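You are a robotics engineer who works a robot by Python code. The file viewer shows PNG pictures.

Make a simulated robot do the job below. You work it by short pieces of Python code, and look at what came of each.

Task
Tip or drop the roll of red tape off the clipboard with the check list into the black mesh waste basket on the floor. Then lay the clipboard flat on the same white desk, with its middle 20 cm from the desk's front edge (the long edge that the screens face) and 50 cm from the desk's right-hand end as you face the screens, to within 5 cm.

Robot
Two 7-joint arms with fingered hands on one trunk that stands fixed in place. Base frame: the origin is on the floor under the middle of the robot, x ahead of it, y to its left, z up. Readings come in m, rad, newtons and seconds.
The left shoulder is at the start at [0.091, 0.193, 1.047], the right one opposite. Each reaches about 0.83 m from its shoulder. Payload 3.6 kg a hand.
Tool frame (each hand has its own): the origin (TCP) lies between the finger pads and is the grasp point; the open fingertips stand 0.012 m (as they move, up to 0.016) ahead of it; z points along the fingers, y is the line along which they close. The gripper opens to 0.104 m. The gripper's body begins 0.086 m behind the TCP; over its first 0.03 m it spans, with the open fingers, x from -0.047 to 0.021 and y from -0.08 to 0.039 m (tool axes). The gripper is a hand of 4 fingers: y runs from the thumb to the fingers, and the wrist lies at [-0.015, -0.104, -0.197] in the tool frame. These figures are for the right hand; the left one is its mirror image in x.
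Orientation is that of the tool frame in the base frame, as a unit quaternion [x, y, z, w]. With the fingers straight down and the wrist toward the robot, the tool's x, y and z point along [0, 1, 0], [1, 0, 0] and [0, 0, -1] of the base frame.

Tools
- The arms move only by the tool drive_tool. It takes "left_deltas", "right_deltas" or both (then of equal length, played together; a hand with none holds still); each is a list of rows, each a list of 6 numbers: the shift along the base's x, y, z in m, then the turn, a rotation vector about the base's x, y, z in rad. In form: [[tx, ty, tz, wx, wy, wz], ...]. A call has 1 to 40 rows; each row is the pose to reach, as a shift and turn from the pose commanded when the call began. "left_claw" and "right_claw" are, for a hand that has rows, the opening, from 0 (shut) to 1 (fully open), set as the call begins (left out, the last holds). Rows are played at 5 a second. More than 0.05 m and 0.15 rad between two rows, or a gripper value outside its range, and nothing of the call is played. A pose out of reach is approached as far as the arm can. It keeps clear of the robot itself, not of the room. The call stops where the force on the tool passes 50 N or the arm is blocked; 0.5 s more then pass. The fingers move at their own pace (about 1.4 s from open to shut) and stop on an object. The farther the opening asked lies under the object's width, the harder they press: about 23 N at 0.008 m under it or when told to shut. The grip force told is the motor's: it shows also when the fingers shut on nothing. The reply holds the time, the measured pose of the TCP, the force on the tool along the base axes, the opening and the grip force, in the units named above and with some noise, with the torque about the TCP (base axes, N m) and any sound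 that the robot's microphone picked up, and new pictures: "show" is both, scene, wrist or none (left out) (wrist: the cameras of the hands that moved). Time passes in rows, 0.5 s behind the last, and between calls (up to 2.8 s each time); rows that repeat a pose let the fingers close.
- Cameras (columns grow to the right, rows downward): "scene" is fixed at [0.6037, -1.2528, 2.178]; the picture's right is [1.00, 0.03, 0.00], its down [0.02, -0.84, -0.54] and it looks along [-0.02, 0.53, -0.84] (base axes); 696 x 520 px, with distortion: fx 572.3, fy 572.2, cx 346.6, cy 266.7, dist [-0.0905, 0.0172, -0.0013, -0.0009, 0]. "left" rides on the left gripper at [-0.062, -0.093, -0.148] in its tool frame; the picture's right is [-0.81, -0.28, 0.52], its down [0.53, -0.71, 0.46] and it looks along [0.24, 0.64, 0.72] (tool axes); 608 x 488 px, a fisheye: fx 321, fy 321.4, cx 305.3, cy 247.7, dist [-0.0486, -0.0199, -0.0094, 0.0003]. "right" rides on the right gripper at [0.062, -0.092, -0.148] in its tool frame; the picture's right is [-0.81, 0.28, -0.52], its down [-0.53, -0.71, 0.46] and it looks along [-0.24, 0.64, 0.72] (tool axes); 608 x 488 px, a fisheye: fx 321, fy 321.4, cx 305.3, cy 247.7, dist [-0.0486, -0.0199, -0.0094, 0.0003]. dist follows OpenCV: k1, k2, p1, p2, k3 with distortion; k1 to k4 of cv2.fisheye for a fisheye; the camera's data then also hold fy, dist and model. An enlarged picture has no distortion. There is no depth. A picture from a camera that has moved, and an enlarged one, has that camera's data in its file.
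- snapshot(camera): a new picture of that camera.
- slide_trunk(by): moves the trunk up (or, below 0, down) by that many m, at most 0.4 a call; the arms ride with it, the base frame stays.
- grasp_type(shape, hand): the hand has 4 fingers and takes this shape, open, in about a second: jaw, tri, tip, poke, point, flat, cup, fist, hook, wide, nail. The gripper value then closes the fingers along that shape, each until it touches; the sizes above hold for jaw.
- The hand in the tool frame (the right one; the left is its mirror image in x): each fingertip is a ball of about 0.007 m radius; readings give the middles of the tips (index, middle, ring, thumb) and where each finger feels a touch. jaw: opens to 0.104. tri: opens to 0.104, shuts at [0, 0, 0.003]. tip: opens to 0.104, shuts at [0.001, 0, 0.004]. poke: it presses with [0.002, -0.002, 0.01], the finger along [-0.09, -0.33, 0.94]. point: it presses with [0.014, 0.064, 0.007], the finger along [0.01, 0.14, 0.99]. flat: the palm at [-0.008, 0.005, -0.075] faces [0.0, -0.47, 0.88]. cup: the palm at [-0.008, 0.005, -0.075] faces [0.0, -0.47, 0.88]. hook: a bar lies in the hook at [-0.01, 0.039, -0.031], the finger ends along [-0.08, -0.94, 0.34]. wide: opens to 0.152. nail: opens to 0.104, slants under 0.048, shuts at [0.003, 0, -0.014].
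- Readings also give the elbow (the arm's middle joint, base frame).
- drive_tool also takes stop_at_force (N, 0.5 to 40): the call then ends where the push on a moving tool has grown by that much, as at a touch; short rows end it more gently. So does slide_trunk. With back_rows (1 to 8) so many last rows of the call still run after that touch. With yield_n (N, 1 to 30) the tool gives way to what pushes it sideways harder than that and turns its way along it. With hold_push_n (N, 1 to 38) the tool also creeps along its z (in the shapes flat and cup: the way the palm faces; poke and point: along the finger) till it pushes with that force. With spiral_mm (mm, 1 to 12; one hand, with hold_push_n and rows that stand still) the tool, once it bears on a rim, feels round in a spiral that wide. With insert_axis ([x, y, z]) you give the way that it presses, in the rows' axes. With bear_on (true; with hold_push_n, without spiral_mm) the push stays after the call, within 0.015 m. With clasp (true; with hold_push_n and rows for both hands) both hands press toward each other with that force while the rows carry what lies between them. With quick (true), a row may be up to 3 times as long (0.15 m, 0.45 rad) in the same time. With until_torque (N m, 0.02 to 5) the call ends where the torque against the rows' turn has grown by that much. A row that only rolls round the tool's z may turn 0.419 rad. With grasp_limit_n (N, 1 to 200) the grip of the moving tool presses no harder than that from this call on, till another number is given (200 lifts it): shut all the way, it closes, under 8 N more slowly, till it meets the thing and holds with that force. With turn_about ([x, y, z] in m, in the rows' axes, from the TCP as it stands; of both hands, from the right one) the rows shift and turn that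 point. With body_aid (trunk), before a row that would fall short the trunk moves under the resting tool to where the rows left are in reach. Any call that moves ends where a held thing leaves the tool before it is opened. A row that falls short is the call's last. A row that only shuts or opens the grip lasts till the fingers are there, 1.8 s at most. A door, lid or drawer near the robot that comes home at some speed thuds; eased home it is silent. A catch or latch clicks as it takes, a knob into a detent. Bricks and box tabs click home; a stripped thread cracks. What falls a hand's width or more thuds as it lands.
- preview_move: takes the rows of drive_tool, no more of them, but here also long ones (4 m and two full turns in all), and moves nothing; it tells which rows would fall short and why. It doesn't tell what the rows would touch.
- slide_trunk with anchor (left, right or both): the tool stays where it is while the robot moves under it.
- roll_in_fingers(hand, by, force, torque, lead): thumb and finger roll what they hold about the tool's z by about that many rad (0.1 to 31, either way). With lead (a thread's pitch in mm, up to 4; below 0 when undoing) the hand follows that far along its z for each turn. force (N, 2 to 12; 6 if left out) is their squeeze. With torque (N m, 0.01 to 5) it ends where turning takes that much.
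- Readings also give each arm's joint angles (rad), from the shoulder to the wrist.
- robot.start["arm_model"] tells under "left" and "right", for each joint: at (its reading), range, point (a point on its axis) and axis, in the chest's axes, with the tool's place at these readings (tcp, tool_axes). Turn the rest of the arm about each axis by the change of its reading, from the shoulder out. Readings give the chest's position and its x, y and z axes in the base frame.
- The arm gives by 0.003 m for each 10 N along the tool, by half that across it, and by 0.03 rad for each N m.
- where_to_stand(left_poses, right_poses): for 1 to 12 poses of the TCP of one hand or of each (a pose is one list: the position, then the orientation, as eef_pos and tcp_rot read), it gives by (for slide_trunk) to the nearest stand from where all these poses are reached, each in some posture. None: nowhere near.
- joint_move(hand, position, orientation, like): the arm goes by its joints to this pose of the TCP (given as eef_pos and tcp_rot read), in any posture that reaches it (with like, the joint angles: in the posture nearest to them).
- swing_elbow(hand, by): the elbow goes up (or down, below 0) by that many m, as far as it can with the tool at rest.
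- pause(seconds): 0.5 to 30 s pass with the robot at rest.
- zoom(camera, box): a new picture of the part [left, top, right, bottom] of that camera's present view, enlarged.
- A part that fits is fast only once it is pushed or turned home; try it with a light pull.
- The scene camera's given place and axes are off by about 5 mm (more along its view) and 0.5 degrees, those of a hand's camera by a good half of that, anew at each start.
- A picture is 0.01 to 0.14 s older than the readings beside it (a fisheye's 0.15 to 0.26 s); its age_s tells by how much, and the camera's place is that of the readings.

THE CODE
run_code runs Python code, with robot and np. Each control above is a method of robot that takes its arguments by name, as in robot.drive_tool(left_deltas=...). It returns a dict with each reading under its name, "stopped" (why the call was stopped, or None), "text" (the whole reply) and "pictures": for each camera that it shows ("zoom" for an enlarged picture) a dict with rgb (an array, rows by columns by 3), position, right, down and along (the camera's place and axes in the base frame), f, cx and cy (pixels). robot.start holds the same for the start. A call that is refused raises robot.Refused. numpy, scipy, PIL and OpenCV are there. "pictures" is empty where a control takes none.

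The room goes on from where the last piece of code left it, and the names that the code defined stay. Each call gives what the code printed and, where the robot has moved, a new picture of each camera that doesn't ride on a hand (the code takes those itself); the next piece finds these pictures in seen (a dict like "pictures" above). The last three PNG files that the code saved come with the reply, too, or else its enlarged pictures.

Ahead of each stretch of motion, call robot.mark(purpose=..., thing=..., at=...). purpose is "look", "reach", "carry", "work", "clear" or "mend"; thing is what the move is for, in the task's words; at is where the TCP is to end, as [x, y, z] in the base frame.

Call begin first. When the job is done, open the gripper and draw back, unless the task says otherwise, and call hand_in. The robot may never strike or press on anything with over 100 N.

Request:
begin()

```text
The code runs in /workdir/runs/start0.
time: 0.0
left_eef_pos: [0.5191, 0.049, 0.9442]
left_tcp_rot: [0.707, 0.707, 0.0, 0.0]
left_contact_force: [-0.5, 0.1, -0.6]
left_wrist_torque: [0.01, -0.02, 0.03]
left_finger_gap: 0.1037
left_finger_force: 0.1
left_shape: jaw
left_fingertips: [[-0.0061, 0.0583, 0.0029], [0.0106, 0.0586, 0.004], [0.0281, 0.06, 0.0], [0.0001, -0.0589, 0.0023]]
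left_joint angles: [1.906, 0.435, -0.913, 2.054, 0.85, -2.011, 1.164]
left_elbow: [0.377, 0.3006, 0.9829]
right_eef_pos: [0.438, -0.3553, 0.9291]
right_tcp_rot: [0.707, 0.707, 0.0, 0.0]
right_contact_force: [-1.2, 0.1, 0.5]
right_wrist_torque: [0.01, 0.01, 0.02]
right_finger_gap: 0.1039
right_finger_force: 0.0
right_shape: jaw
right_fingertips: [[0.0061, 0.0581, 0.003], [-0.0101, 0.0588, 0.004], [-0.0281, 0.0589, 0.0001], [0.0002, -0.0595, 0.002]]
right_joint angles: [0.417, 1.4, 0.611, 2.253, 1.328, -1.456, 0.583]
right_elbow: [0.1071, -0.5027, 1.006]
trunk travel left (down, up): [-0.275, 0.261]
chest position: [0.0752, -0.0013, 1.0587]
chest axes: [[0.8142, 0.0002, -0.5806], [-0.0002, 1.0, 0.0], [0.5806, 0.0001, 0.8142]]
at 0 s; pictures: scene
```

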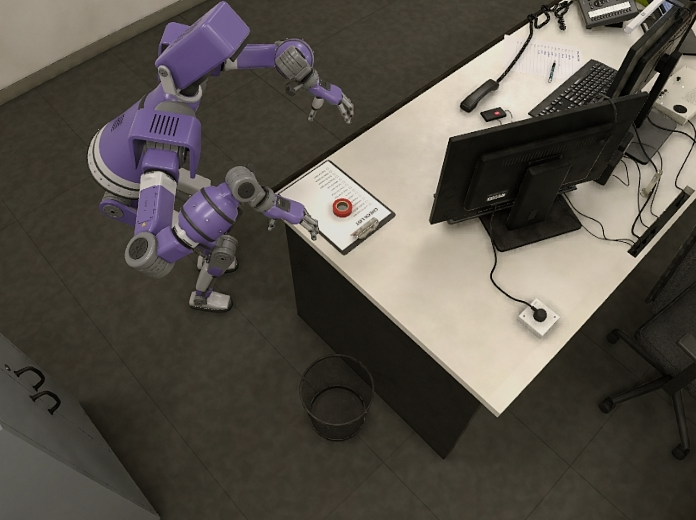

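```python
import numpy as np, cv2
from PIL import Image
print(robot.start.keys())
for k,v in robot.start.items():
    if k not in('pictures','text'): print(k,v)
print({k:(v if k!='rgb' else v.shape) for k,v in robot.start['pictures']['scene'].items()})
z=robot.zoom(camera='scene',box=[250,140,420,270])
print(z['text'])
Image.fromarray(z['pictures']['zoom']['rgb']).save('z1.png')
l=robot.snapshot(camera='left'); r=robot.snapshot(camera='right')
Image.fromarray(l['pictures']['left']['rgb']).save('l.png')
Image.fromarray(r['pictures']['right']['rgb']).save('r.png')
print({k:(v if k!='rgb' else v.shape) for k,v in r['pictures']['right'].items()})
print({k:(v if k!='rgb' else v.shape) for k,v in z['pictures']['zoom'].items()})
```

```text
dict_keys(['stopped', 'text', 'time', 'left_eef_pos', 'left_tcp_rot', 'left_contact_force', 'left_wrist_torque', 'left_finger_gap', 'left_finger_force', 'left_shape', 'left_fingertips', 'left_joint angles', 'left_elbow', 'right_eef_pos', 'right_tcp_rot', 'right_contact_force', 'right_wrist_torque', 'right_finger_gap', 'right_finger_force', 'right_shape', 'right_fingertips', 'right_joint angles', 'right_elbow', 'trunk travel left (down, up)', 'chest position', 'chest axes', 'pictures', 'arm_model'])
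stopped None
time 0.0
left_eef_pos [0.5191, 0.049, 0.9442]
left_tcp_rot [0.707, 0.707, 0.0, 0.0]
left_contact_force [-0.5, 0.1, -0.6]
left_wrist_torque [0.01, -0.02, 0.03]
left_finger_gap 0.1037
left_finger_force 0.1
left_shape jaw
left_fingertips [[-0.0061, 0.0583, 0.0029], [0.0106, 0.0586, 0.004], [0.0281, 0.06, 0.0], [0.0001, -0.0589, 0.0023]]
left_joint angles [1.906, 0.435, -0.913, 2.054, 0.85, -2.011, 1.164]
left_elbow [0.377, 0.3006, 0.9829]
right_eef_pos [0.438, -0.3553, 0.9291]
right_tcp_rot [0.707, 0.707, 0.0, 0.0]
right_contact_force [-1.2, 0.1, 0.5]
right_wrist_torque [0.01, 0.01, 0.02]
right_finger_gap 0.1039
right_finger_force 0.0
right_shape jaw
right_fingertips [[0.0061, 0.0581, 0.003], [-0.0101, 0.0588, 0.004], [-0.0281, 0.0589, 0.0001], [0.0002, -0.0595, 0.002]]
right_joint angles [0.417, 1.4, 0.611, 2.253, 1.328, -1.456, 0.583]
right_elbow [0.1071, -0.5027, 1.006]
trunk travel left (down, up) [-0.275, 0.261]
chest position [0.0752, -0.0013, 1.0587]
chest axes [[0.8142, 0.0002, -0.5806], [-0.0002, 1.0, 0.0], [0.5806, 0.0001, 0.8142]]
arm_model {'left': {'at': [1.90625, 0.43494, -0.91263, 2.05373, 0.84945, -2.0101, 1.16379], 'range': [[-1.15192, 2.96706], [-0.40143, 2.56563], [-2.56563, 2.56563], [0.03491, 2.51327], [-2.86234, 2.86234], [-2.00713, 2.00713], [-3.00197, 3.00197]], 'point': [[0.02, 0.1246, 0.0], [0.02, 0.1926, 0.0], [0.1002, 0.2321, 0.028], [0.2905, 0.3032, 0.1132], [0.2867, 0.2277, 0.1735], [0.2286, 0.065, 0.2656], [0.281, 0.065, 0.249]], 'axis': [[0.0, -1.0, 0.0], [-0.3293, 0.0, 0.9442], [-0.8563, -0.4214, -0.2986], [0.5039, -0.5546, -0.6622], [0.2971, 0.8311, -0.4701], [-0.2763, -0.3964, -0.8755], [-0.9536, -0.0004, 0.3012]], 'slides': [False, False, False, False, False, False, False], 'tcp': [0.4281, 0.05, 0.1656], 'tool_axes': [[-0.0006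, 1.0, -0.0004], [0.8144, 0.0007, 0.5803], [0.5803, 0.0, -0.8144]]}, 'right': {'at': [0.41713, 1.40063, 0.61121, 2.25392, 1.32837, -1.45508, 0.58277], 'range': [[-1.15192, 2.96706], [-0.40143, 2.56563], [-2.56563, 2.56563], [0.03491, 2.51327], [-2.86234, 2.86234], [-2.00713, 2.00713], [-3.00197, 3.00197]], 'point': [[0.02, -0.1246, 0.0], [0.02, -0.1926, 0.0], [0.0264, -0.2849, -0.0145], [0.0566, -0.5029, -0.0236], [0.1008, -0.4766, 0.0582], [0.1713, -0.3696, 0.2063], [0.2237, -0.3696, 0.1898]], 'axis': [[0.0, -1.0, 0.0], [-0.9143, 0.0, -0.4051], [0.0686, -0.9855, -0.1549], [-0.8517, -0.1387, 0.5054], [0.3596, 0.5468, 0.7561], [0.1656, -0.8349, 0.5249], [0.9537, 0.0, -0.3008]], 'slides': [False, False, False, False, False, False, False], 'tcp': [0.3708, -0.3546, 0.1064], 'tool_axes': [[-0.0001, 1.0, -0.0001], [0.8142, 0.0001, 0.5806], [0.5806, -0.0001, -0.8142]]}}
{'position': array([ 0.6037, -1.2528,  2.178 ]), 'right': array([0.9996, 0.0285, 0.    ]), 'down': array([ 0.0241, -0.8445, -0.535 ]), 'along': array([-0.0152,  0.5348, -0.8449]), 'f': 572.3, 'cx': 346.6, 'cy': 266.7, 'fy': 572.2, 'dist': array([-0.0905,  0.0172, -0.0013, -0.0009,  0.    ]), 'model': 'radial', 'age_s': 0.112, 'rgb': (520, 696, 3)}
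3.96 times; it has an f, cx and cy of its own
{'position': array([ 0.345 , -0.2916,  1.0783]), 'right': array([ 0.2741, -0.8108,  0.5173]), 'down': array([-0.7144, -0.5318, -0.4549]), 'along': array([ 0.6439, -0.2449, -0.7248]), 'f': 321.0, 'cx': 305.3, 'cy': 247.7, 'fy': 321.4, 'dist': array([-0.0486, -0.0199, -0.0094,  0.0003]), 'model': 'fisheye', 'age_s': 0.216, 'rgb': (488, 608, 3)}
{'position': array([ 0.6037, -1.2528,  2.178 ]), 'right': array([0.9996, 0.0285, 0.    ]), 'down': array([ 0.0241, -0.8445, -0.535 ]), 'along': array([-0.0152,  0.5348, -0.8449]), 'f': 2264.3, 'cx': 394.0, 'cy': 504.1, 'age_s': 0.112, 'rgb': (517, 696, 3)}
at 0 s; pictures: z1.png, l.png, r.png
```

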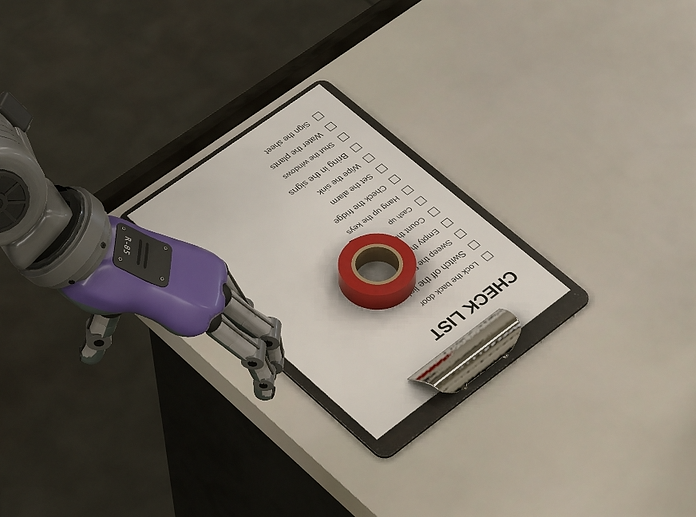

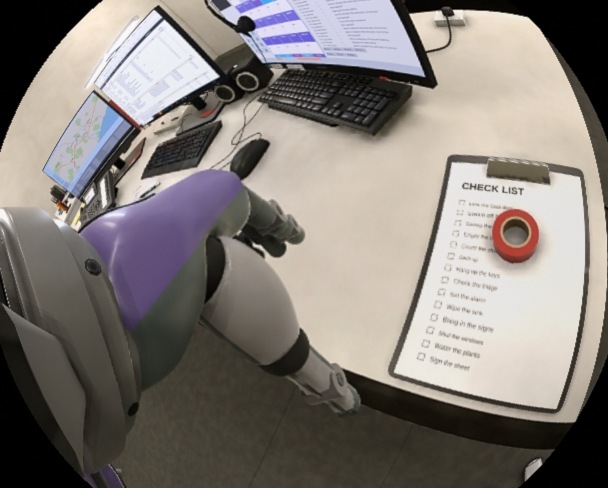

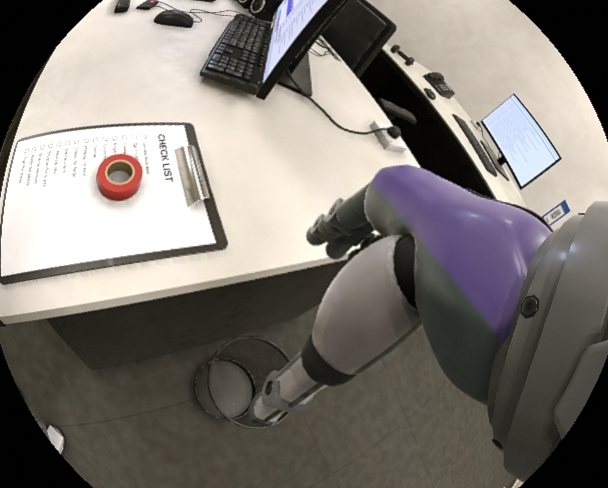

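```python
P={}
P['scene']=robot.start['pictures']['scene']; P['l']=l['pictures']['left']; P['r']=r['pictures']['right']; P['z1']=z['pictures']['zoom']
def ray(p,u,v):
    model=p.get('model',None)
    K=np.array([[p['f'],0,p['cx']],[0,p.get('fy',p['f']),p['cy']],[0,0,1.]])
    pt=np.array([[[u,v]]],float)
    if model=='fisheye':
        x=(u-p['cx'])/p['f']; y=(v-p['cy'])/p['fy']; td=np.hypot(x,y); k=p['dist']; t=td
        for i in range(50):
            fv=t*(1+k[0]*t**2+k[1]*t**4+k[2]*t**6+k[3]*t**8)-td
            d=1+3*k[0]*t**2+5*k[1]*t**4+7*k[2]*t**6+9*k[3]*t**8
            t-=fv/d
        s=np.sin(t)/max(td,1e-9); c=np.array([x*s,y*s,np.cos(t)])
    elif model=='radial':
        q=cv2.undistortPointsIter(pt,K,np.array(p['dist']),None,None,(cv2.TERM_CRITERIA_COUNT,100,1e-9))[0,0]; c=np.array([q[0],q[1],1])
    else:
        c=np.array([(u-p['cx'])/p['f'],(v-p['cy'])/p.get('fy',p['f']),1])
    d=c[0]*np.array(p['right'])+c[1]*np.array(p['down'])+c[2]*np.array(p['along'])
    return np.array(p['position'],float),d/np.linalg.norm(d)
def onz(p,u,v,zz):
    o,d=ray(p,u,v); return o+d*(zz-o[2])/d[2]
def tri(obs):
    A=np.zeros((3,3));b=np.zeros(3);R=[]
    for p,u,v in obs:
        o,d=ray(p,u,v);M=np.eye(3)-np.outer(d,d);A+=M;b+=M@o;R.append((o,M))
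    x=np.linalg.solve(A,b); return x,[round(float(np.linalg.norm(M@(x-o))),4) for o,M in R]
def proj(p,X):
    X=np.array(X,float)-p['position']; c=np.array([X@p['right'],X@p['down'],X@p['along']])
    model=p.get('model')
    if model=='fisheye':
        rr=np.hypot(c[0],c[1]);t=np.arctan2(rr,c[2]);k=p['dist'];td=t*(1+k[0]*t**2+k[1]*t**4+k[2]*t**6+k[3]*t**8)
        return np.array([p['cx']+p['f']*td*c[0]/rr,p['cy']+p['fy']*td*c[1]/rr])
    x,y=c[0]/c[2],c[1]/c[2]
    if model=='radial':
        k1,k2,p1,p2,k3=p['dist'];r2=x*x+y*y;s=1+k1*r2+k2*r2*r2+k3*r2**3
        x,y=x*s+2*p1*x*y+p2*(r2+2*x*x),y*s+p1*(r2+2*y*y)+2*p2*x*y
    return np.array([p['cx']+p['f']*x,p['cy']+p.get('fy',p['f'])*y])
def zoom(cam,box,name):
    z=robot.zoom(camera=cam,box=box); p=z['pictures']['zoom']; P[name]=p; Image.fromarray(p['rgb']).save(name+'.png'); print(name,z['text'],p['rgb'].shape); return p
zoom('left',[370,130,608,440],'zl1');zoom('right',[0,90,260,330],'zr1');zoom('scene',[270,330,410,460],'zb');
```

```text
zl1 0.44 times; it has an f, cx and cy of its own (608, 608, 3)
zr1 0.71 times; it has an f, cx and cy of its own (608, 608, 3)
zb 3.90 times; it has an f, cx and cy of its own (517, 696, 3)
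at 0 s; pictures: zl1.png, zr1.png, zb.png
```

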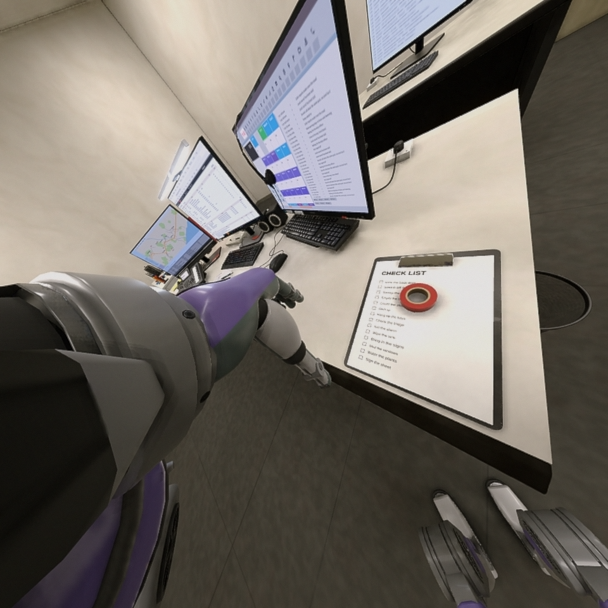

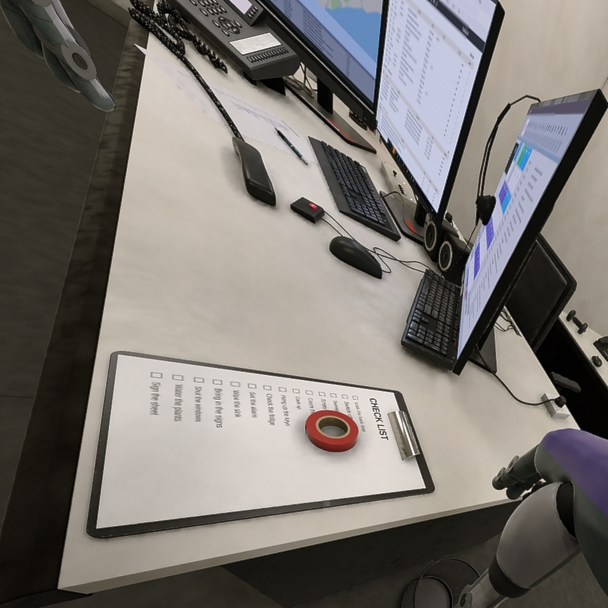

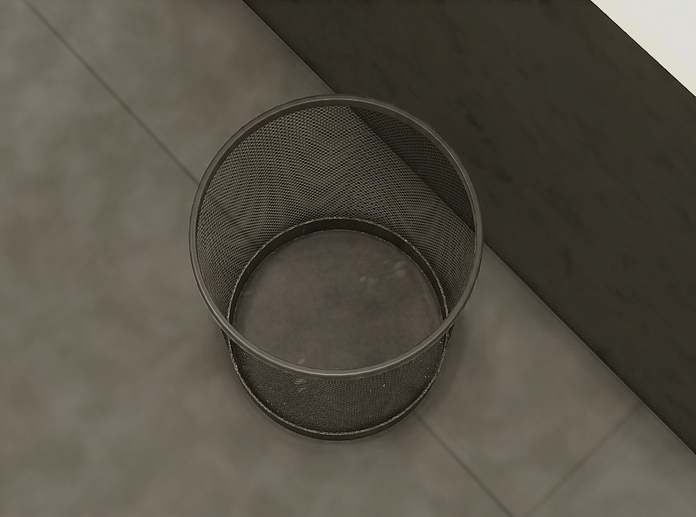

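```python
np.set_printoptions(precision=4,suppress=True)
obs={'A':[('z1',323,78),('zl1',343,366),('zr1',110,351)],
'B':[('z1',115,213),('zl1',503,432),('zr1',85,538)],
'C':[('z1',594,297),('zl1',375,257),('zr1',401,391)],
'D':[('z1',384,462),('zl1',501,249),('zr1',436,492)],
'tape':[('z1',377,262),('zl1',418,294),('zr1',331,426)],
'corner':[('zl1',551,464),('zr1',58,588)],
'far':[('scene',497,416),('zl1',518,89)]}
X={}
for k,o in obs.items():
    X[k],e=tri([(P[n],u,v) for n,u,v in o]); print(k,X[k],e)
for a,b in ['AB','CD','AC','BD']: print(a,b,np.linalg.norm(X[a]-X[b]))
zoom('scene',[265,150,345,210],'z2');zoom('scene',[320,170,400,260],'z3');zoom('right',[20,100,130,200],'zr2')
```

```text
A [0.5059 0.0717 0.7501] [0.0035, 0.003, 0.0041]
B [ 0.3496 -0.0863  0.7562] [0.0062, 0.0069, 0.0042]
C [ 0.7312 -0.1509  0.7489] [0.0013, 0.0017, 0.0024]
D [ 0.571  -0.31    0.7465] [0.0019, 0.0032, 0.0022]
tape [ 0.5591 -0.1389  0.7725] [0.001, 0.004, 0.0038]
corner [ 0.3173 -0.1039  0.7413] [0.0038, 0.0038]
far [ 0.9858 -0.7839  0.7397] [0.0071, 0.0071]
A B 0.22235782391897338
C D 0.2257840024847749
A C 0.3167515593326324
B D 0.31499608073608804
z2 8.55 times; it has an f, cx and cy of its own (517, 696, 3)
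z3 5.73 times; it has an f, cx and cy of its own (517, 696, 3)
zr2 0.96 times; it has an f, cx and cy of its own (608, 608, 3)
at 0 s; pictures: z2.png, z3.png, zr2.png
```

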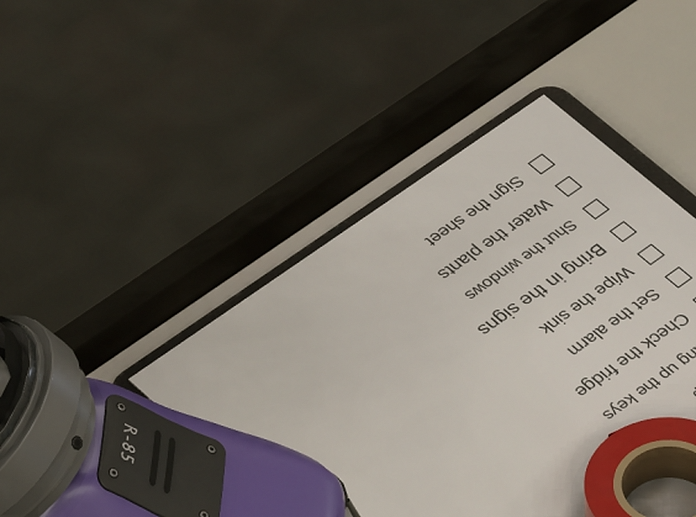

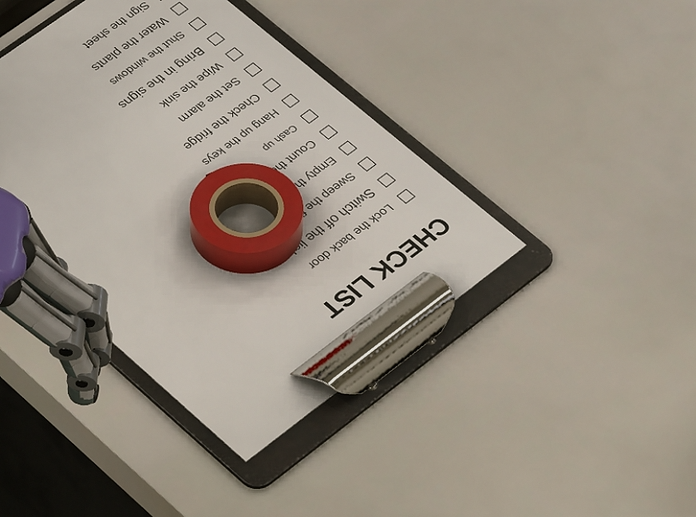

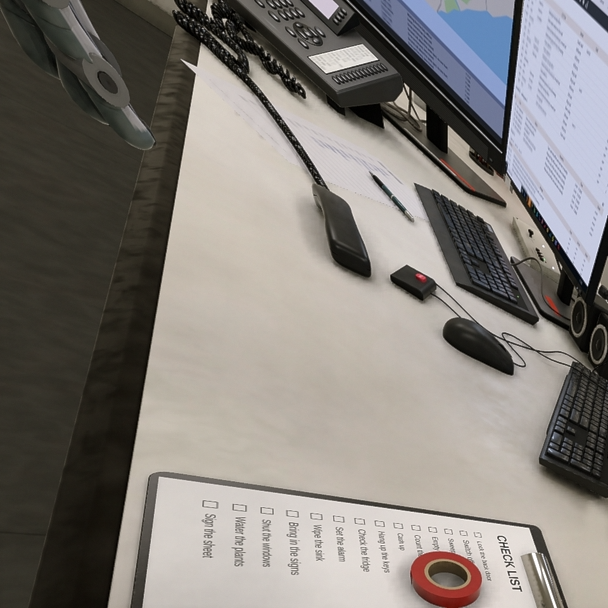

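```python
def crop(name,box,out,s=4):
    im=Image.fromarray(P[name]['rgb']).crop(box); im=im.resize((im.width*s,im.height*s),Image.LANCZOS)
    a=np.array(im).astype(float)/255; Image.fromarray((a**0.6*255).astype(np.uint8)).save(out)
crop('zl1',(430,380,608,530),'c1.png');crop('zr1',(0,460,170,608),'c2.png')
zoom('scene',[400,0,640,180],'z4');
```

```text
z4 2.70 times; it has an f, cx and cy of its own (517, 696, 3)
at 0 s; pictures: c1.png, c2.png, z4.png
```

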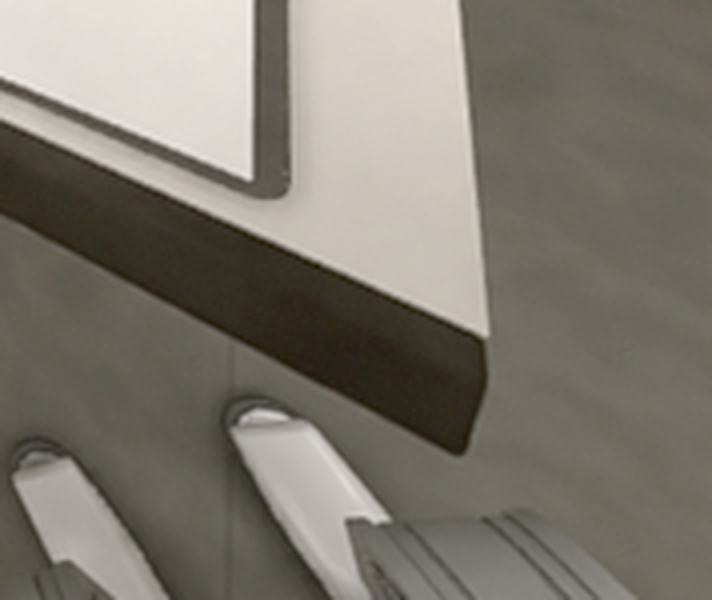

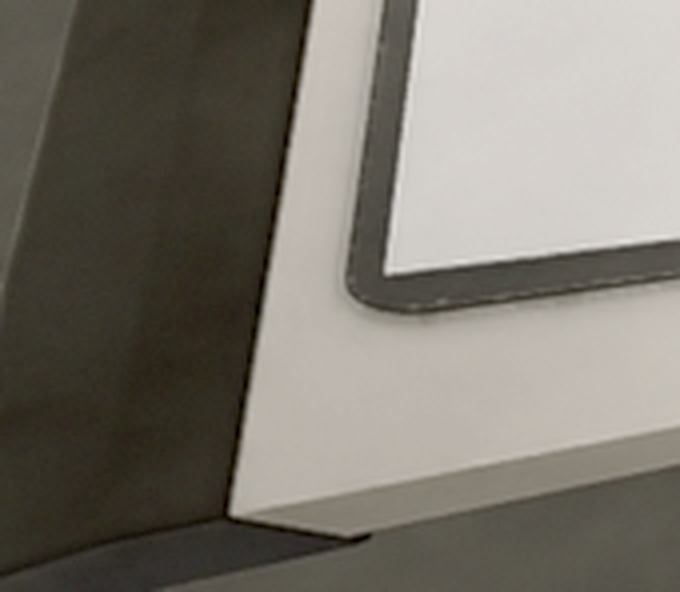

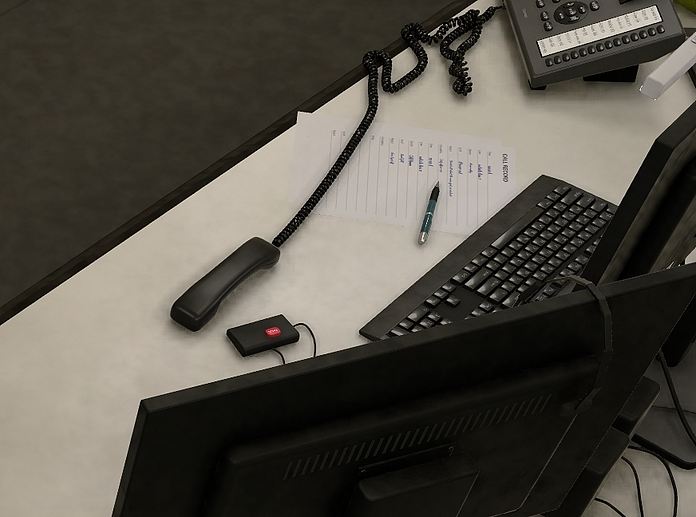

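```python
ZD=0.745
def show(n,pts,zz=ZD):
    return [onz(P[n],u,v,zz) for u,v in pts]
print('corner',show('zl1',[(552,464)]),show('zr1',[(57.5,589)]))
print('far',show('zl1',[(518,89)]),show('scene',[(497,416)]))
print('front white z1',show('z1',[(420,0),(320,67)]),'z2',show('z2',[(636,0),(85,377)]),'z4',show('z4',[(0,325),(290,130)]))
print('front white zr2',show('zr2',[(123,607),(195,75)]))
print('front dark z2',show('z2',[(548,0),(60,330)]),show('z2',[(548,0),(60,330)],0.72))
print('front dark zr2',show('zr2',[(40,607),(165,100)]),show('zr2',[(40,607),(165,100)],0.72))
print('front dark zl1',show('zl1',[(546,494),(430,433)]),show('zl1',[(546,494),(430,433)],0.72))
C0=np.array([0.318,-0.105,ZD]); U=np.array([1,1,0])/2**.5; V=np.array([1,-1,0])/2**.5
def uv(X): X=np.array(X)-C0; return np.array([X@U,X@V,X[2]+ZD])
def W(u,v,zz): p=C0+u*U+v*V; p[2]=zz; return p
def projN(p,Xs):
    D=Xs-p['position']; c=np.stack([D@p['right'],D@p['down'],D@p['along']],-1); model=p.get('model')
    if model=='fisheye':
        rr=np.hypot(c[...,0],c[...,1]);t=np.arctan2(rr,c[...,2]);k=p['dist'];td=t*(1+k[0]*t**2+k[1]*t**4+k[2]*t**6+k[3]*t**8)
        td=np.where(t<1.45,td,1e3)
        return p['cx']+p['f']*td*c[...,0]/rr,p['cy']+p['fy']*td*c[...,1]/rr
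    x,y=c[...,0]/c[...,2],c[...,1]/c[...,2]
    if model=='radial':
        k1,k2,p1,p2,k3=p['dist'];r2=x*x+y*y;s=1+k1*r2+k2*r2*r2+k3*r2**3
        x,y=x*s+2*p1*x*y+p2*(r2+2*x*x),y*s+p1*(r2+2*y*y)+2*p2*x*y
    return p['cx']+p['f']*x,p['cy']+p.get('fy',p['f'])*y
def top(p,out,zz=ZD,u0=0.9,u1=-0.1,v0=0.6,v1=-0.1,s=1000,goal=(0.5,0.18)):
    us=np.arange(u0,u1,-1/s); vs=np.arange(v0,v1,-1/s); uu,vv=np.meshgrid(us,vs)
    Xs=C0+uu[...,None]*U+vv[...,None]*V; Xs[...,2]=zz
    mx,my=projN(p,Xs); im=cv2.remap(p['rgb'],mx.astype(np.float32),my.astype(np.float32),cv2.INTER_CUBIC).copy()
    f=lambda u,v:(int(round((u0-u)*s)),int(round((v0-v)*s)))
    for u in np.arange(-0.5,1.5,0.1):
        for v in np.arange(-0.5,1.5,0.1):
            cv2.drawMarker(im,f(u,v),(0,120,255),cv2.MARKER_CROSS,8,1)
    if goal: cv2.rectangle(im,f(goal[0]+.113,goal[1]+.158),f(goal[0]-.113,goal[1]-.158),(0,200,0),1)
    Image.fromarray(im).save(out)
top(P['scene'],'t1.png');top(P['l'],'t2.png');top(P['r'],'t3.png')
for k in X: print(k,uv(X[k]))
```

```text
corner [array([ 0.3222, -0.1043,  0.745 ])] [array([ 0.3134, -0.105 ,  0.745 ])]
far [array([ 0.9872, -0.7747,  0.745 ])] [array([ 0.9779, -0.7896,  0.745 ])]
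front white z1 [array([0.5858, 0.175 , 0.745 ]), array([0.5022, 0.0938, 0.745 ])] z2 [array([0.537 , 0.1257, 0.745 ]), array([ 0.3362, -0.0735,  0.745 ])] z4 [array([0.7436, 0.3307, 0.745 ]), array([1.1777, 0.7543, 0.745 ])]
front white zr2 [array([ 0.4073, -0.02  ,  0.745 ]), array([1.1692, 0.7419, 0.745 ])]
front dark z2 [array([0.502 , 0.1247, 0.745 ]), array([ 0.3245, -0.0509,  0.745 ])] [array([0.5002, 0.1487, 0.72  ]), array([ 0.3196, -0.0299,  0.72  ])]
front dark zr2 [array([0.3876, 0.0007, 0.745 ]), array([1.0318, 0.6345, 0.745 ])] [array([0.3908, 0.0226, 0.72  ]), array([1.0833, 0.704 , 0.72  ])]
front dark zl1 [array([ 0.3038, -0.0781,  0.745 ]), array([ 0.372 , -0.0094,  0.745 ])] [array([ 0.2949, -0.0829,  0.72  ]), array([ 0.3681, -0.0093,  0.72  ])]
A [0.2578 0.0079 0.7501]
B [0.0356 0.0091 0.7562]
C [0.2597 0.3247 0.7489]
D [0.0339 0.3239 0.7465]
tape [0.1465 0.1945 0.7725]
corner [ 0.0003 -0.0013  0.7413]
far [-0.0078  0.9523  0.7397]
at 0 s; pictures: t1.png, t2.png, t3.png
```

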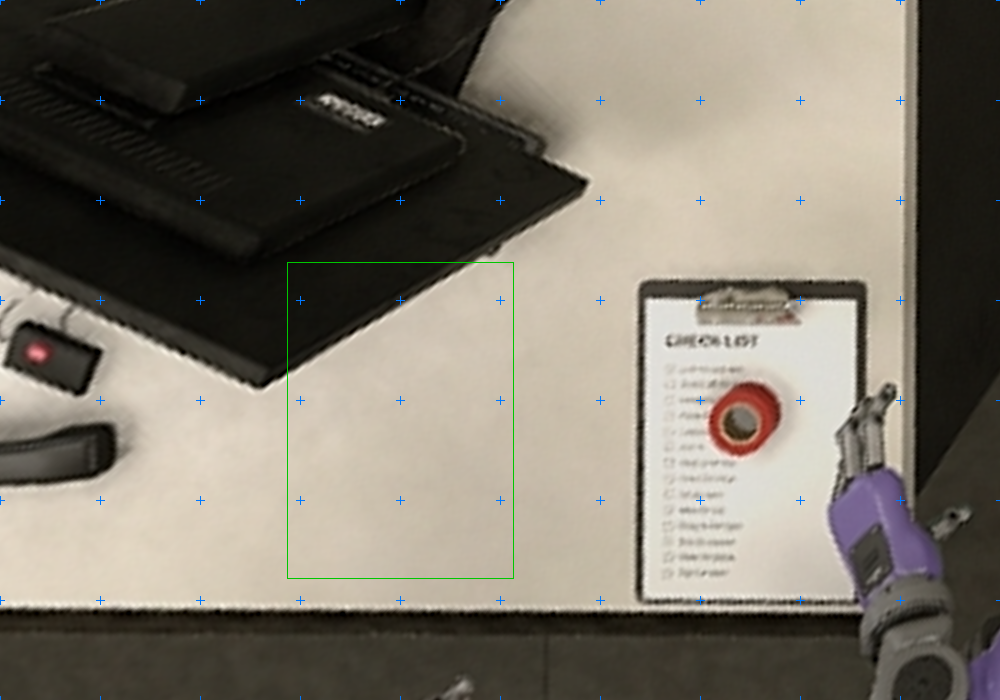

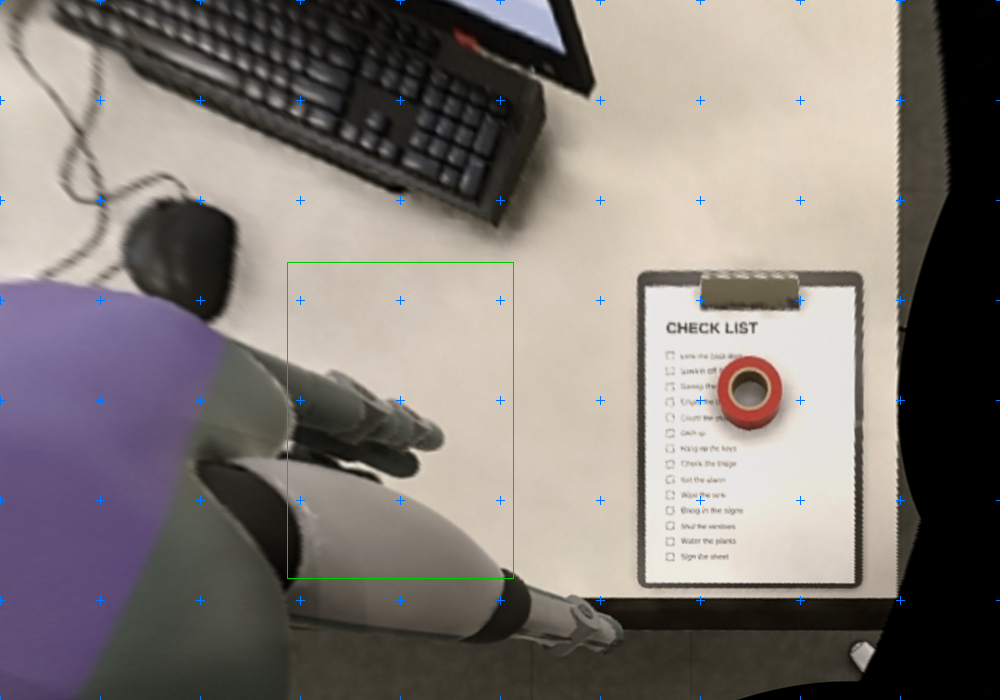

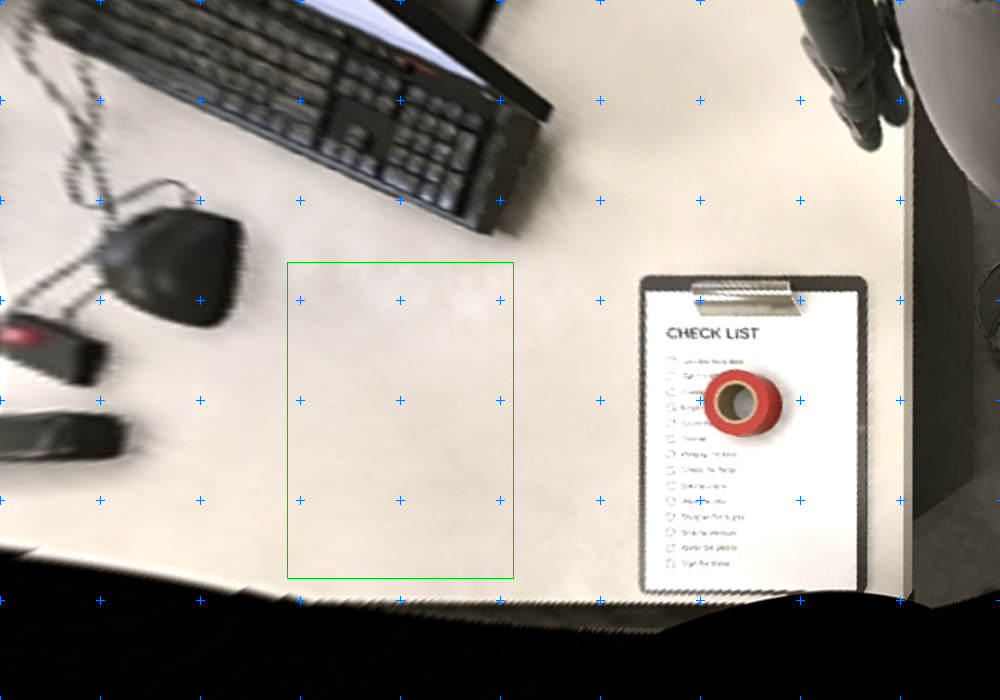

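```python
from scipy.optimize import least_squares
def fitcirc(pts):
    pts=np.array(pts)[:,:2]; c=pts.mean(0)
    s=least_squares(lambda q:np.hypot(*(pts-q[:2]).T)-q[2],[*c,0.1]); return s.x,np.abs(s.fun).max()
rim=[(335,94),(190,237),(484,240),(337,378),(232,136),(440,135),(232,336),(442,337)]
for zz in (0.25,0.28,0.3,0.33,0.36): print('rim',zz,fitcirc(show('zb',rim,zz)))
bot=[(338,441),(236,372),(440,375),(275,422),(400,422)]
print('bottom',fitcirc(show('zb',bot,0.0)))
crop('r',(170,310,330,450),'c1.png',5)
ims=[]
for n in ('z3','l','r'):
    top(P[n],'tmp.png',zz=0.770,u0=0.2,u1=0.1,v0=0.245,v1=0.145,s=4000,goal=None); ims.append(np.array(Image.open('tmp.png'))[:400,:400])
Image.fromarray(np.hstack(ims)).save('c2.png')
crop('zl1',(510,240,608,350),'c3.png',5)
```

```text
rim 0.25 (array([ 0.5505, -0.5428,  0.1328]), np.float64(0.0012381421560879458))
rim 0.28 (array([ 0.5513, -0.5539,  0.1307]), np.float64(0.0012188764590451706))
rim 0.3 (array([ 0.5518, -0.5612,  0.1294]), np.float64(0.0012060326612428895))
rim 0.33 (array([ 0.5527, -0.5723,  0.1273]), np.float64(0.0011867669637058986))
rim 0.36 (array([ 0.5535, -0.5833,  0.1252]), np.float64(0.0011675012655670836))
bottom (array([ 0.5491, -0.5527,  0.1092]), np.float64(0.00032590463411469317))
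at 0 s; pictures: tmp.png, c2.png, c3.png
```

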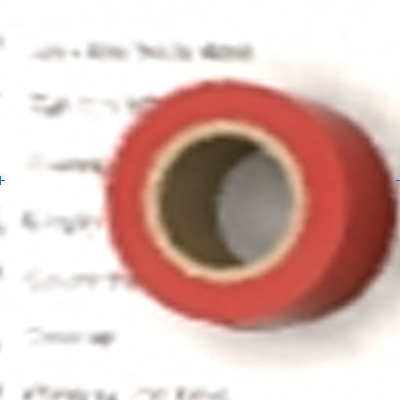

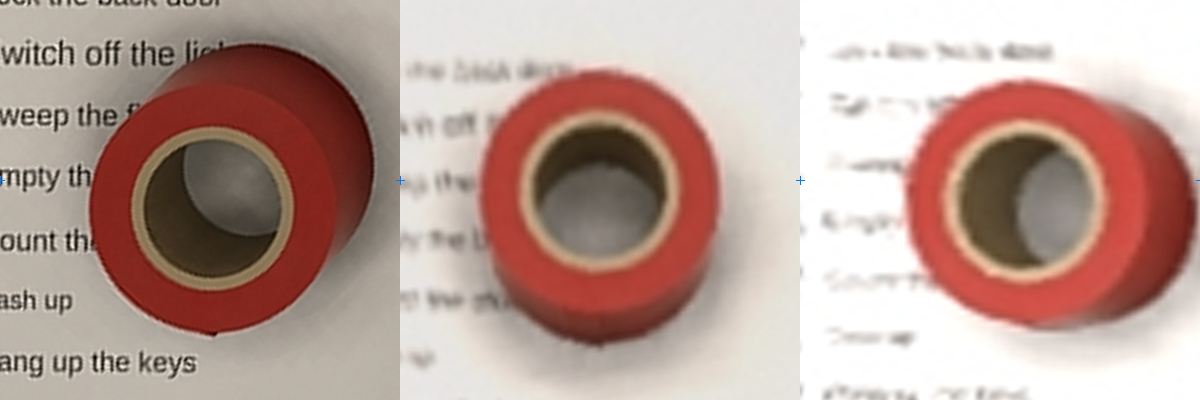

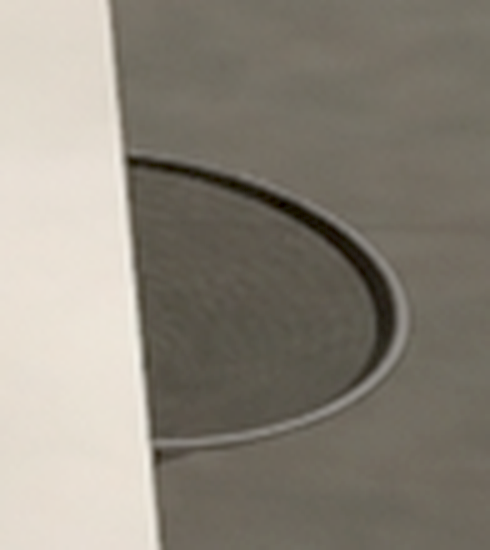

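```python
from scipy.spatial.transform import Rotation as R
from scipy.interpolate import CubicSpline
R0=R.from_quat([2**-.5,2**-.5,0,0])
def ori(yaw,pitch=0):
    # yaw about base z; pitch>0 leans the fingers forward (away from the wrist)
    return R.from_euler('z',yaw,degrees=True)*R.from_euler('y',-pitch,degrees=True)*R0
cmd={h:(np.array(robot.start[h+'_eef_pos']),R.from_quat(robot.start[h+'_tcp_rot'])) for h in('left','right')}
def rel(h,poses):
    p0,r0=cmd[h]; return [[*map(float,np.array(p)-p0),*map(float,(r*r0.inv()).as_rotvec())] for p,r in poses]
pv=robot.preview_move(right_deltas=rel('right',[([0.56,-0.139,0.83],ori(20)),([0.56,-0.139,0.768],ori(20)),([0.555,-0.16,0.85],ori(18)),([0.53,-0.5,0.83],ori(-15)),([0.545,-0.555,0.62],ori(-25)),([0.545,-0.555,0.55],ori(-25)),([0.545,-0.555,0.5],ori(-25))]))
print(pv['text'])
for yaw in (0,-20,-45):
  for v in (0.167,0.13):
    pv=robot.preview_move(left_deltas=rel('left',[(W(0.147,v,0.82),ori(yaw)),(W(0.147,v,0.76),ori(yaw)),(W(0.3,v+0.005,0.76),ori(yaw)),(W(0.45,v+0.015,0.76),ori(yaw)),(W(0.5,v+0.015,0.76),ori(yaw)),(W(0.5,v,0.85),ori(yaw))]))
    print(yaw,v,pv['text'])
```

```text
every row is in reach
right fingertips at the last pose, as now bent (base frame): [[0.6, -0.573, 0.498], [0.594, -0.589, 0.497], [0.587, -0.605, 0.501], [0.492, -0.529, 0.499]]
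0 0.167 left hand would fall short: row 5 (row 5: the arm is stretched; short by 0.018 m and 0.0 rad; another posture of the arm reaches the last pose; with body_aid the robot looks for a place from which the rows are in reach)
left fingertips at the last pose, as now bent (base frame): [[0.848, 0.126, 0.848], [0.849, 0.143, 0.847], [0.85, 0.16, 0.851], [0.731, 0.132, 0.849]]
0 0.13 every row is in reach
left fingertips at the last pose, as now bent (base frame): [[0.822, 0.152, 0.848], [0.823, 0.169, 0.847], [0.824, 0.186, 0.851], [0.705, 0.158, 0.849]]
-20 0.167 left hand would fall short: row 5, 6 (row 5: the arm is stretched; short by 0.03 m and 0.0 rad; the last pose is in reach with the trunk moved by -0.05 m; with body_aid the robot looks for a place from which the rows are in reach)
left fingertips at the last pose, as now bent (base frame): [[0.842, 0.106, 0.848], [0.849, 0.122, 0.847], [0.856, 0.137, 0.851], [0.734, 0.152, 0.849]]
-20 0.13 every row is in reach
left fingertips at the last pose, as now bent (base frame): [[0.816, 0.132, 0.848], [0.823, 0.148, 0.847], [0.83, 0.163, 0.851], [0.708, 0.178, 0.849]]
-45 0.167 left hand would fall short: row 4, 5, 6 (row 4: the arm is stretched; short by 0.02 m and 0.0 rad; no clear posture reaches the last pose from here; it does with the tool turned by [0.0, -0.524, 0.0] rad about the base axes; with body_aid the robot looks for a place from which the rows are in reach)
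left fingertips at the last pose, as now bent (base frame): [[0.827, 0.086, 0.848], [0.839, 0.098, 0.847], [0.852, 0.109, 0.851], [0.748, 0.173, 0.849]]
-45 0.13 left hand would fall short: row 5, 6 (row 5: the arm is stretched; short by 0.032 m and 0.0 rad; the last pose is in reach with the trunk moved by -0.05 m; with body_aid the robot looks for a place from which the rows are in reach)
left fingertips at the last pose, as now bent (base frame): [[0.801, 0.112, 0.848], [0.813, 0.124, 0.847], [0.826, 0.135, 0.851], [0.722, 0.199, 0.849]]
at 0 s; pictures: scene
```

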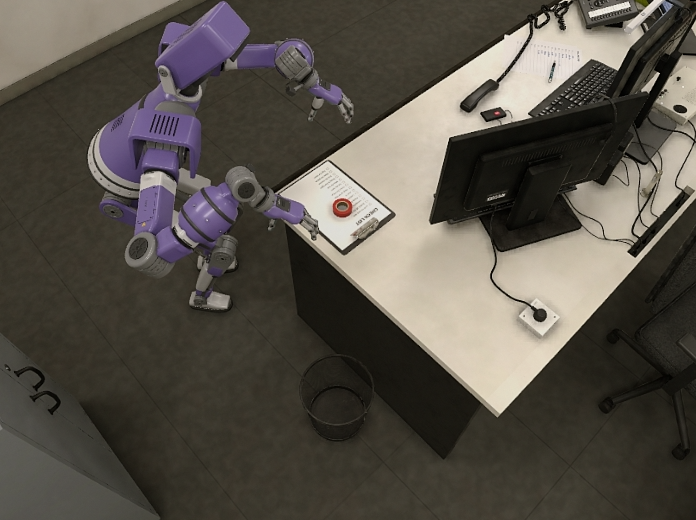

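```python
from scipy.interpolate import PchipInterpolator
def path(h,wps,vmax=0.04,wmax=0.11,nmin=2):
    """smooth rows from the commanded pose through the waypoints [(pos,rot),...]"""
    p0,r0=cmd[h]
    Q=np.array([[0]*6]+rel(h,wps),float)
    d=np.maximum(np.linalg.norm(np.diff(Q[:,:3],axis=0),axis=1)/vmax,np.linalg.norm(np.diff(Q[:,3:],axis=0),axis=1)/wmax)
    s=np.r_[0,np.cumsum(np.maximum(d,1e-6))]
    f=PchipInterpolator(s,Q,axis=0)
    ss=np.linspace(0,s[-1],600); F=f(ss)
    dd=np.maximum(np.linalg.norm(np.diff(F[:,:3],axis=0),axis=1)/vmax,np.linalg.norm(np.diff(F[:,3:],axis=0),axis=1)/wmax)
    L=np.r_[0,np.cumsum(dd)]
    n=max(nmin,int(np.ceil(L[-1]+2.5)))
    t=np.linspace(0,n,2001); a=min(2.5,n/2); vel=np.minimum(1,np.minimum(t,n-t)/a); c=np.cumsum(vel); c=c/c[-1]*L[-1]
    return [list(map(float,q)) for q in f(np.interp(np.interp(np.arange(1,n+1),t,c),L,ss))]
def commit(h,row):
    p0,r0=cmd[h]; cmd[h]=(p0+np.array(row[:3]),R.from_rotvec(row[3:])*r0)
def drive(h,rows,claw=None,**kw):
    a={h+'_deltas':rows}
    if claw is not None: a[h+'_claw']=claw
    r=robot.drive_tool(**a,**kw)
    if r['stopped'] or 'hold_push_n' in kw: cmd[h]=(np.array(r[h+'_eef_pos']),R.from_quat(r[h+'_tcp_rot']))
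    else: commit(h,rows[-1])
    print('stopped:',r['stopped']); print('\n'.join(x for x in r['text'].split('\n') if not x.startswith('left_' if h=='right' else 'right_') and not x.startswith('chest axes')))
    return r
def keep(r,cam,name):
    P[name]=r['pictures'][cam]; Image.fromarray(P[name]['rgb']).save(name+'.png')
robot.mark(purpose='reach',thing='roll of red tape',at=[0.560,-0.139,0.768])
g=robot.grasp_type(shape='tri',hand='right'); print(g['right_fingertips'])
rows=path('right',[([0.53,-0.19,0.87],ori(15)),([0.560,-0.139,0.815],ori(20))])
print(len(rows))
r=drive('right',rows,claw=0.9,show='wrist'); keep(r,'right','r2')
```

```text
[[0.0076, 0.0579, 0.0026], [-0.0093, 0.0588, 0.0038], [-0.0249, -0.008, -0.0506], [0.0002, -0.0595, 0.002]]
10
stopped: None
time: 3.3
right_eef_pos: [0.5605, -0.1374, 0.8162]
right_tcp_rot: [0.576, 0.817, -0.002, 0.002]
right_contact_force: [0.3, 1.0, 0.1]
right_wrist_torque: [-0.04, -0.02, 0.03]
right_finger_gap: 0.0962
right_finger_force: 0.1
right_shape: tri
right_fingertips: [[0.0093, 0.0538, 0.0039], [-0.0097, 0.054, 0.0027], [-0.0257, -0.0072, -0.055], [0.0007, -0.0548, 0.003]]
right_joint angles: [-0.417, 2.409, 0.757, 1.983, 1.094, -0.63, 1.171]
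right_elbow: [0.3118, -0.3845, 1.1551]
right joints allow a turn about the tool's z of: [1.047, -0.175]
trunk travel left (down, up): [-0.275, 0.261]
chest position: [0.075, 0.0004, 1.0593]
at 3 s; pictures: scene, r2.png
```

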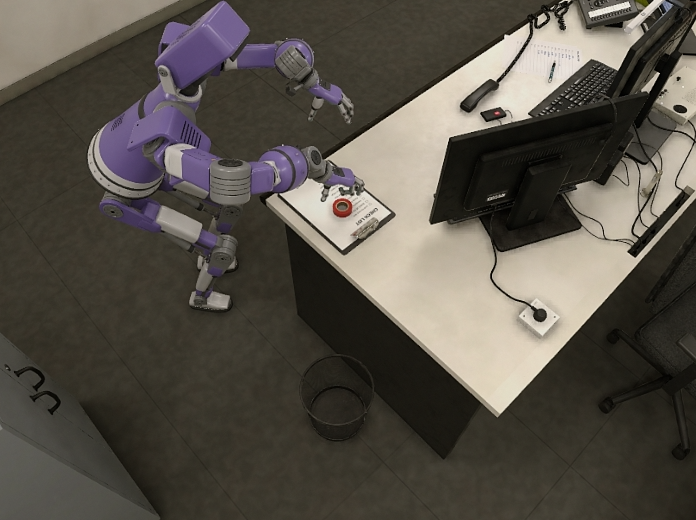

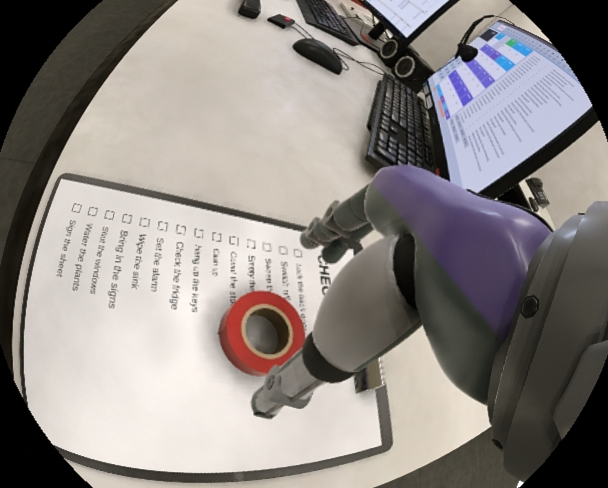

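```python
s=robot.snapshot(camera='right'); keep(s,'right','r2')
def ring(n,zz=0.770):
    top(P[n],'tmp.png',zz=zz,u0=0.2,u1=0.1,v0=0.245,v1=0.145,s=4000,goal=None); return np.array(Image.open('tmp.png'))[:400,:400]
Image.fromarray(np.hstack([ring('r2'),ring('r2',0.775)])).save('c2.png')
top(P['r2'],'t3.png',zz=0.75,u0=0.45,u1=-0.05,v0=0.45,v1=-0.05,s=1600)
```

```text
at 3 s; pictures: tmp.png, c2.png, t3.png
```

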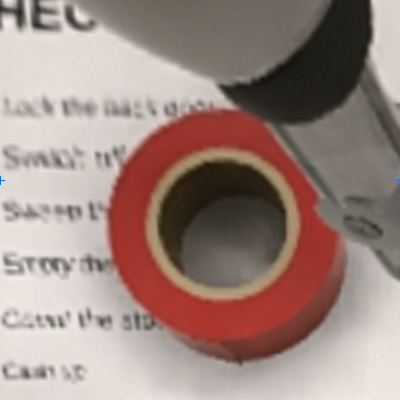

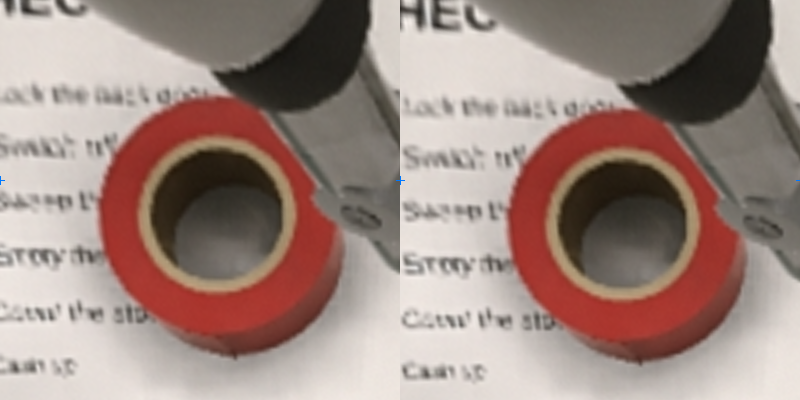

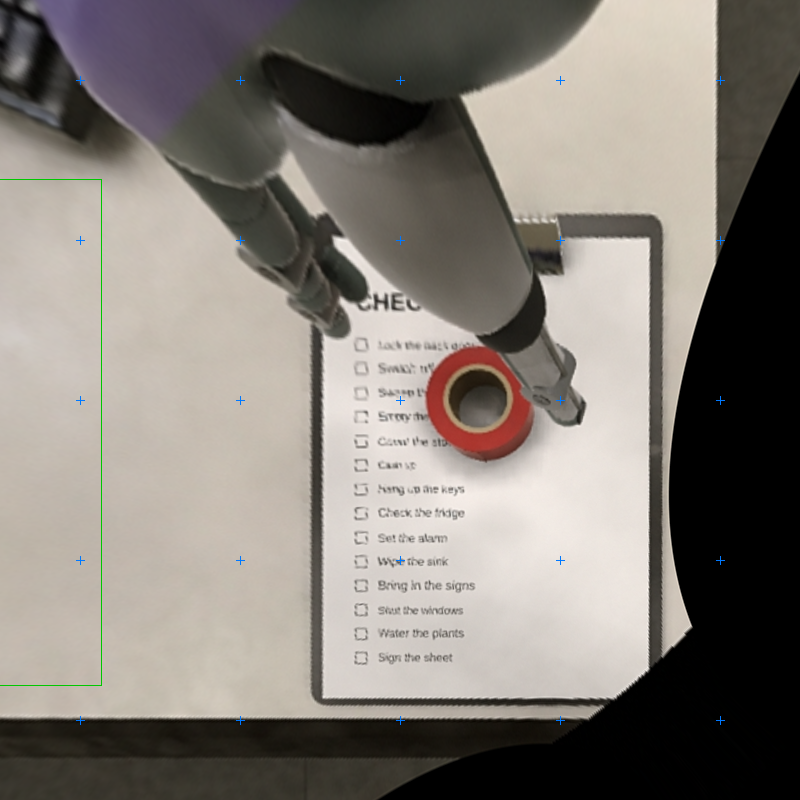

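```python
robot.mark(purpose='reach',thing='roll of red tape',at=[0.558,-0.138,0.762])
rows=path('right',[([0.558,-0.138,0.762],ori(20))],vmax=0.02)
r=drive('right',rows)
if not r['stopped'] and abs(r['right_contact_force'][2])<5:
    r=drive('right',[[0]*6]*2,claw=0.4,grasp_limit_n=14,show='wrist'); keep(r,'right','r3')
```

```text
stopped: None
time: 5.0
right_eef_pos: [0.5583, -0.1343, 0.7703]
right_tcp_rot: [0.575, 0.818, -0.006, -0.003]
right_contact_force: [1.9, 1.4, 15.8]
right_wrist_torque: [-0.3, 0.85, -0.05]
right_finger_gap: 0.0974
right_finger_force: 0.1
right_shape: tri
right_fingertips: [[0.0093, 0.0538, 0.0039], [-0.0097, 0.054, 0.0027], [-0.0257, -0.0072, -0.055], [-0.0006, -0.0569, 0.0015]]
right_touch: [-, -, -, [-0.0015, -0.0578, 0.0069]]
right_joint angles: [-0.55, 2.431, 0.768, 1.946, 0.935, -0.616, 1.278]
right_elbow: [0.3272, -0.3787, 1.1271]
right joints allow a turn about the tool's z of: [1.047, -0.349]
trunk travel left (down, up): [-0.275, 0.261]
chest position: [0.0736, 0.0007, 1.0585]
at 5 s; pictures: scene
```

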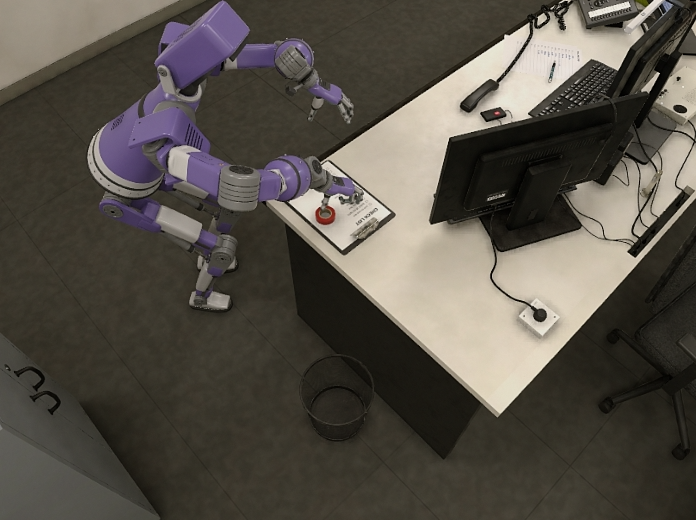

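```python
s=robot.snapshot(camera='right'); keep(s,'right','r3')
s=robot.snapshot(camera='left'); keep(s,'left','l3')
zoom('scene',[280,160,400,260],'z5');
```

```text
z5 5.15 times; it has an f, cx and cy of its own (517, 696, 3)
at 5 s; pictures: r3.png, l3.png, z5.png
```

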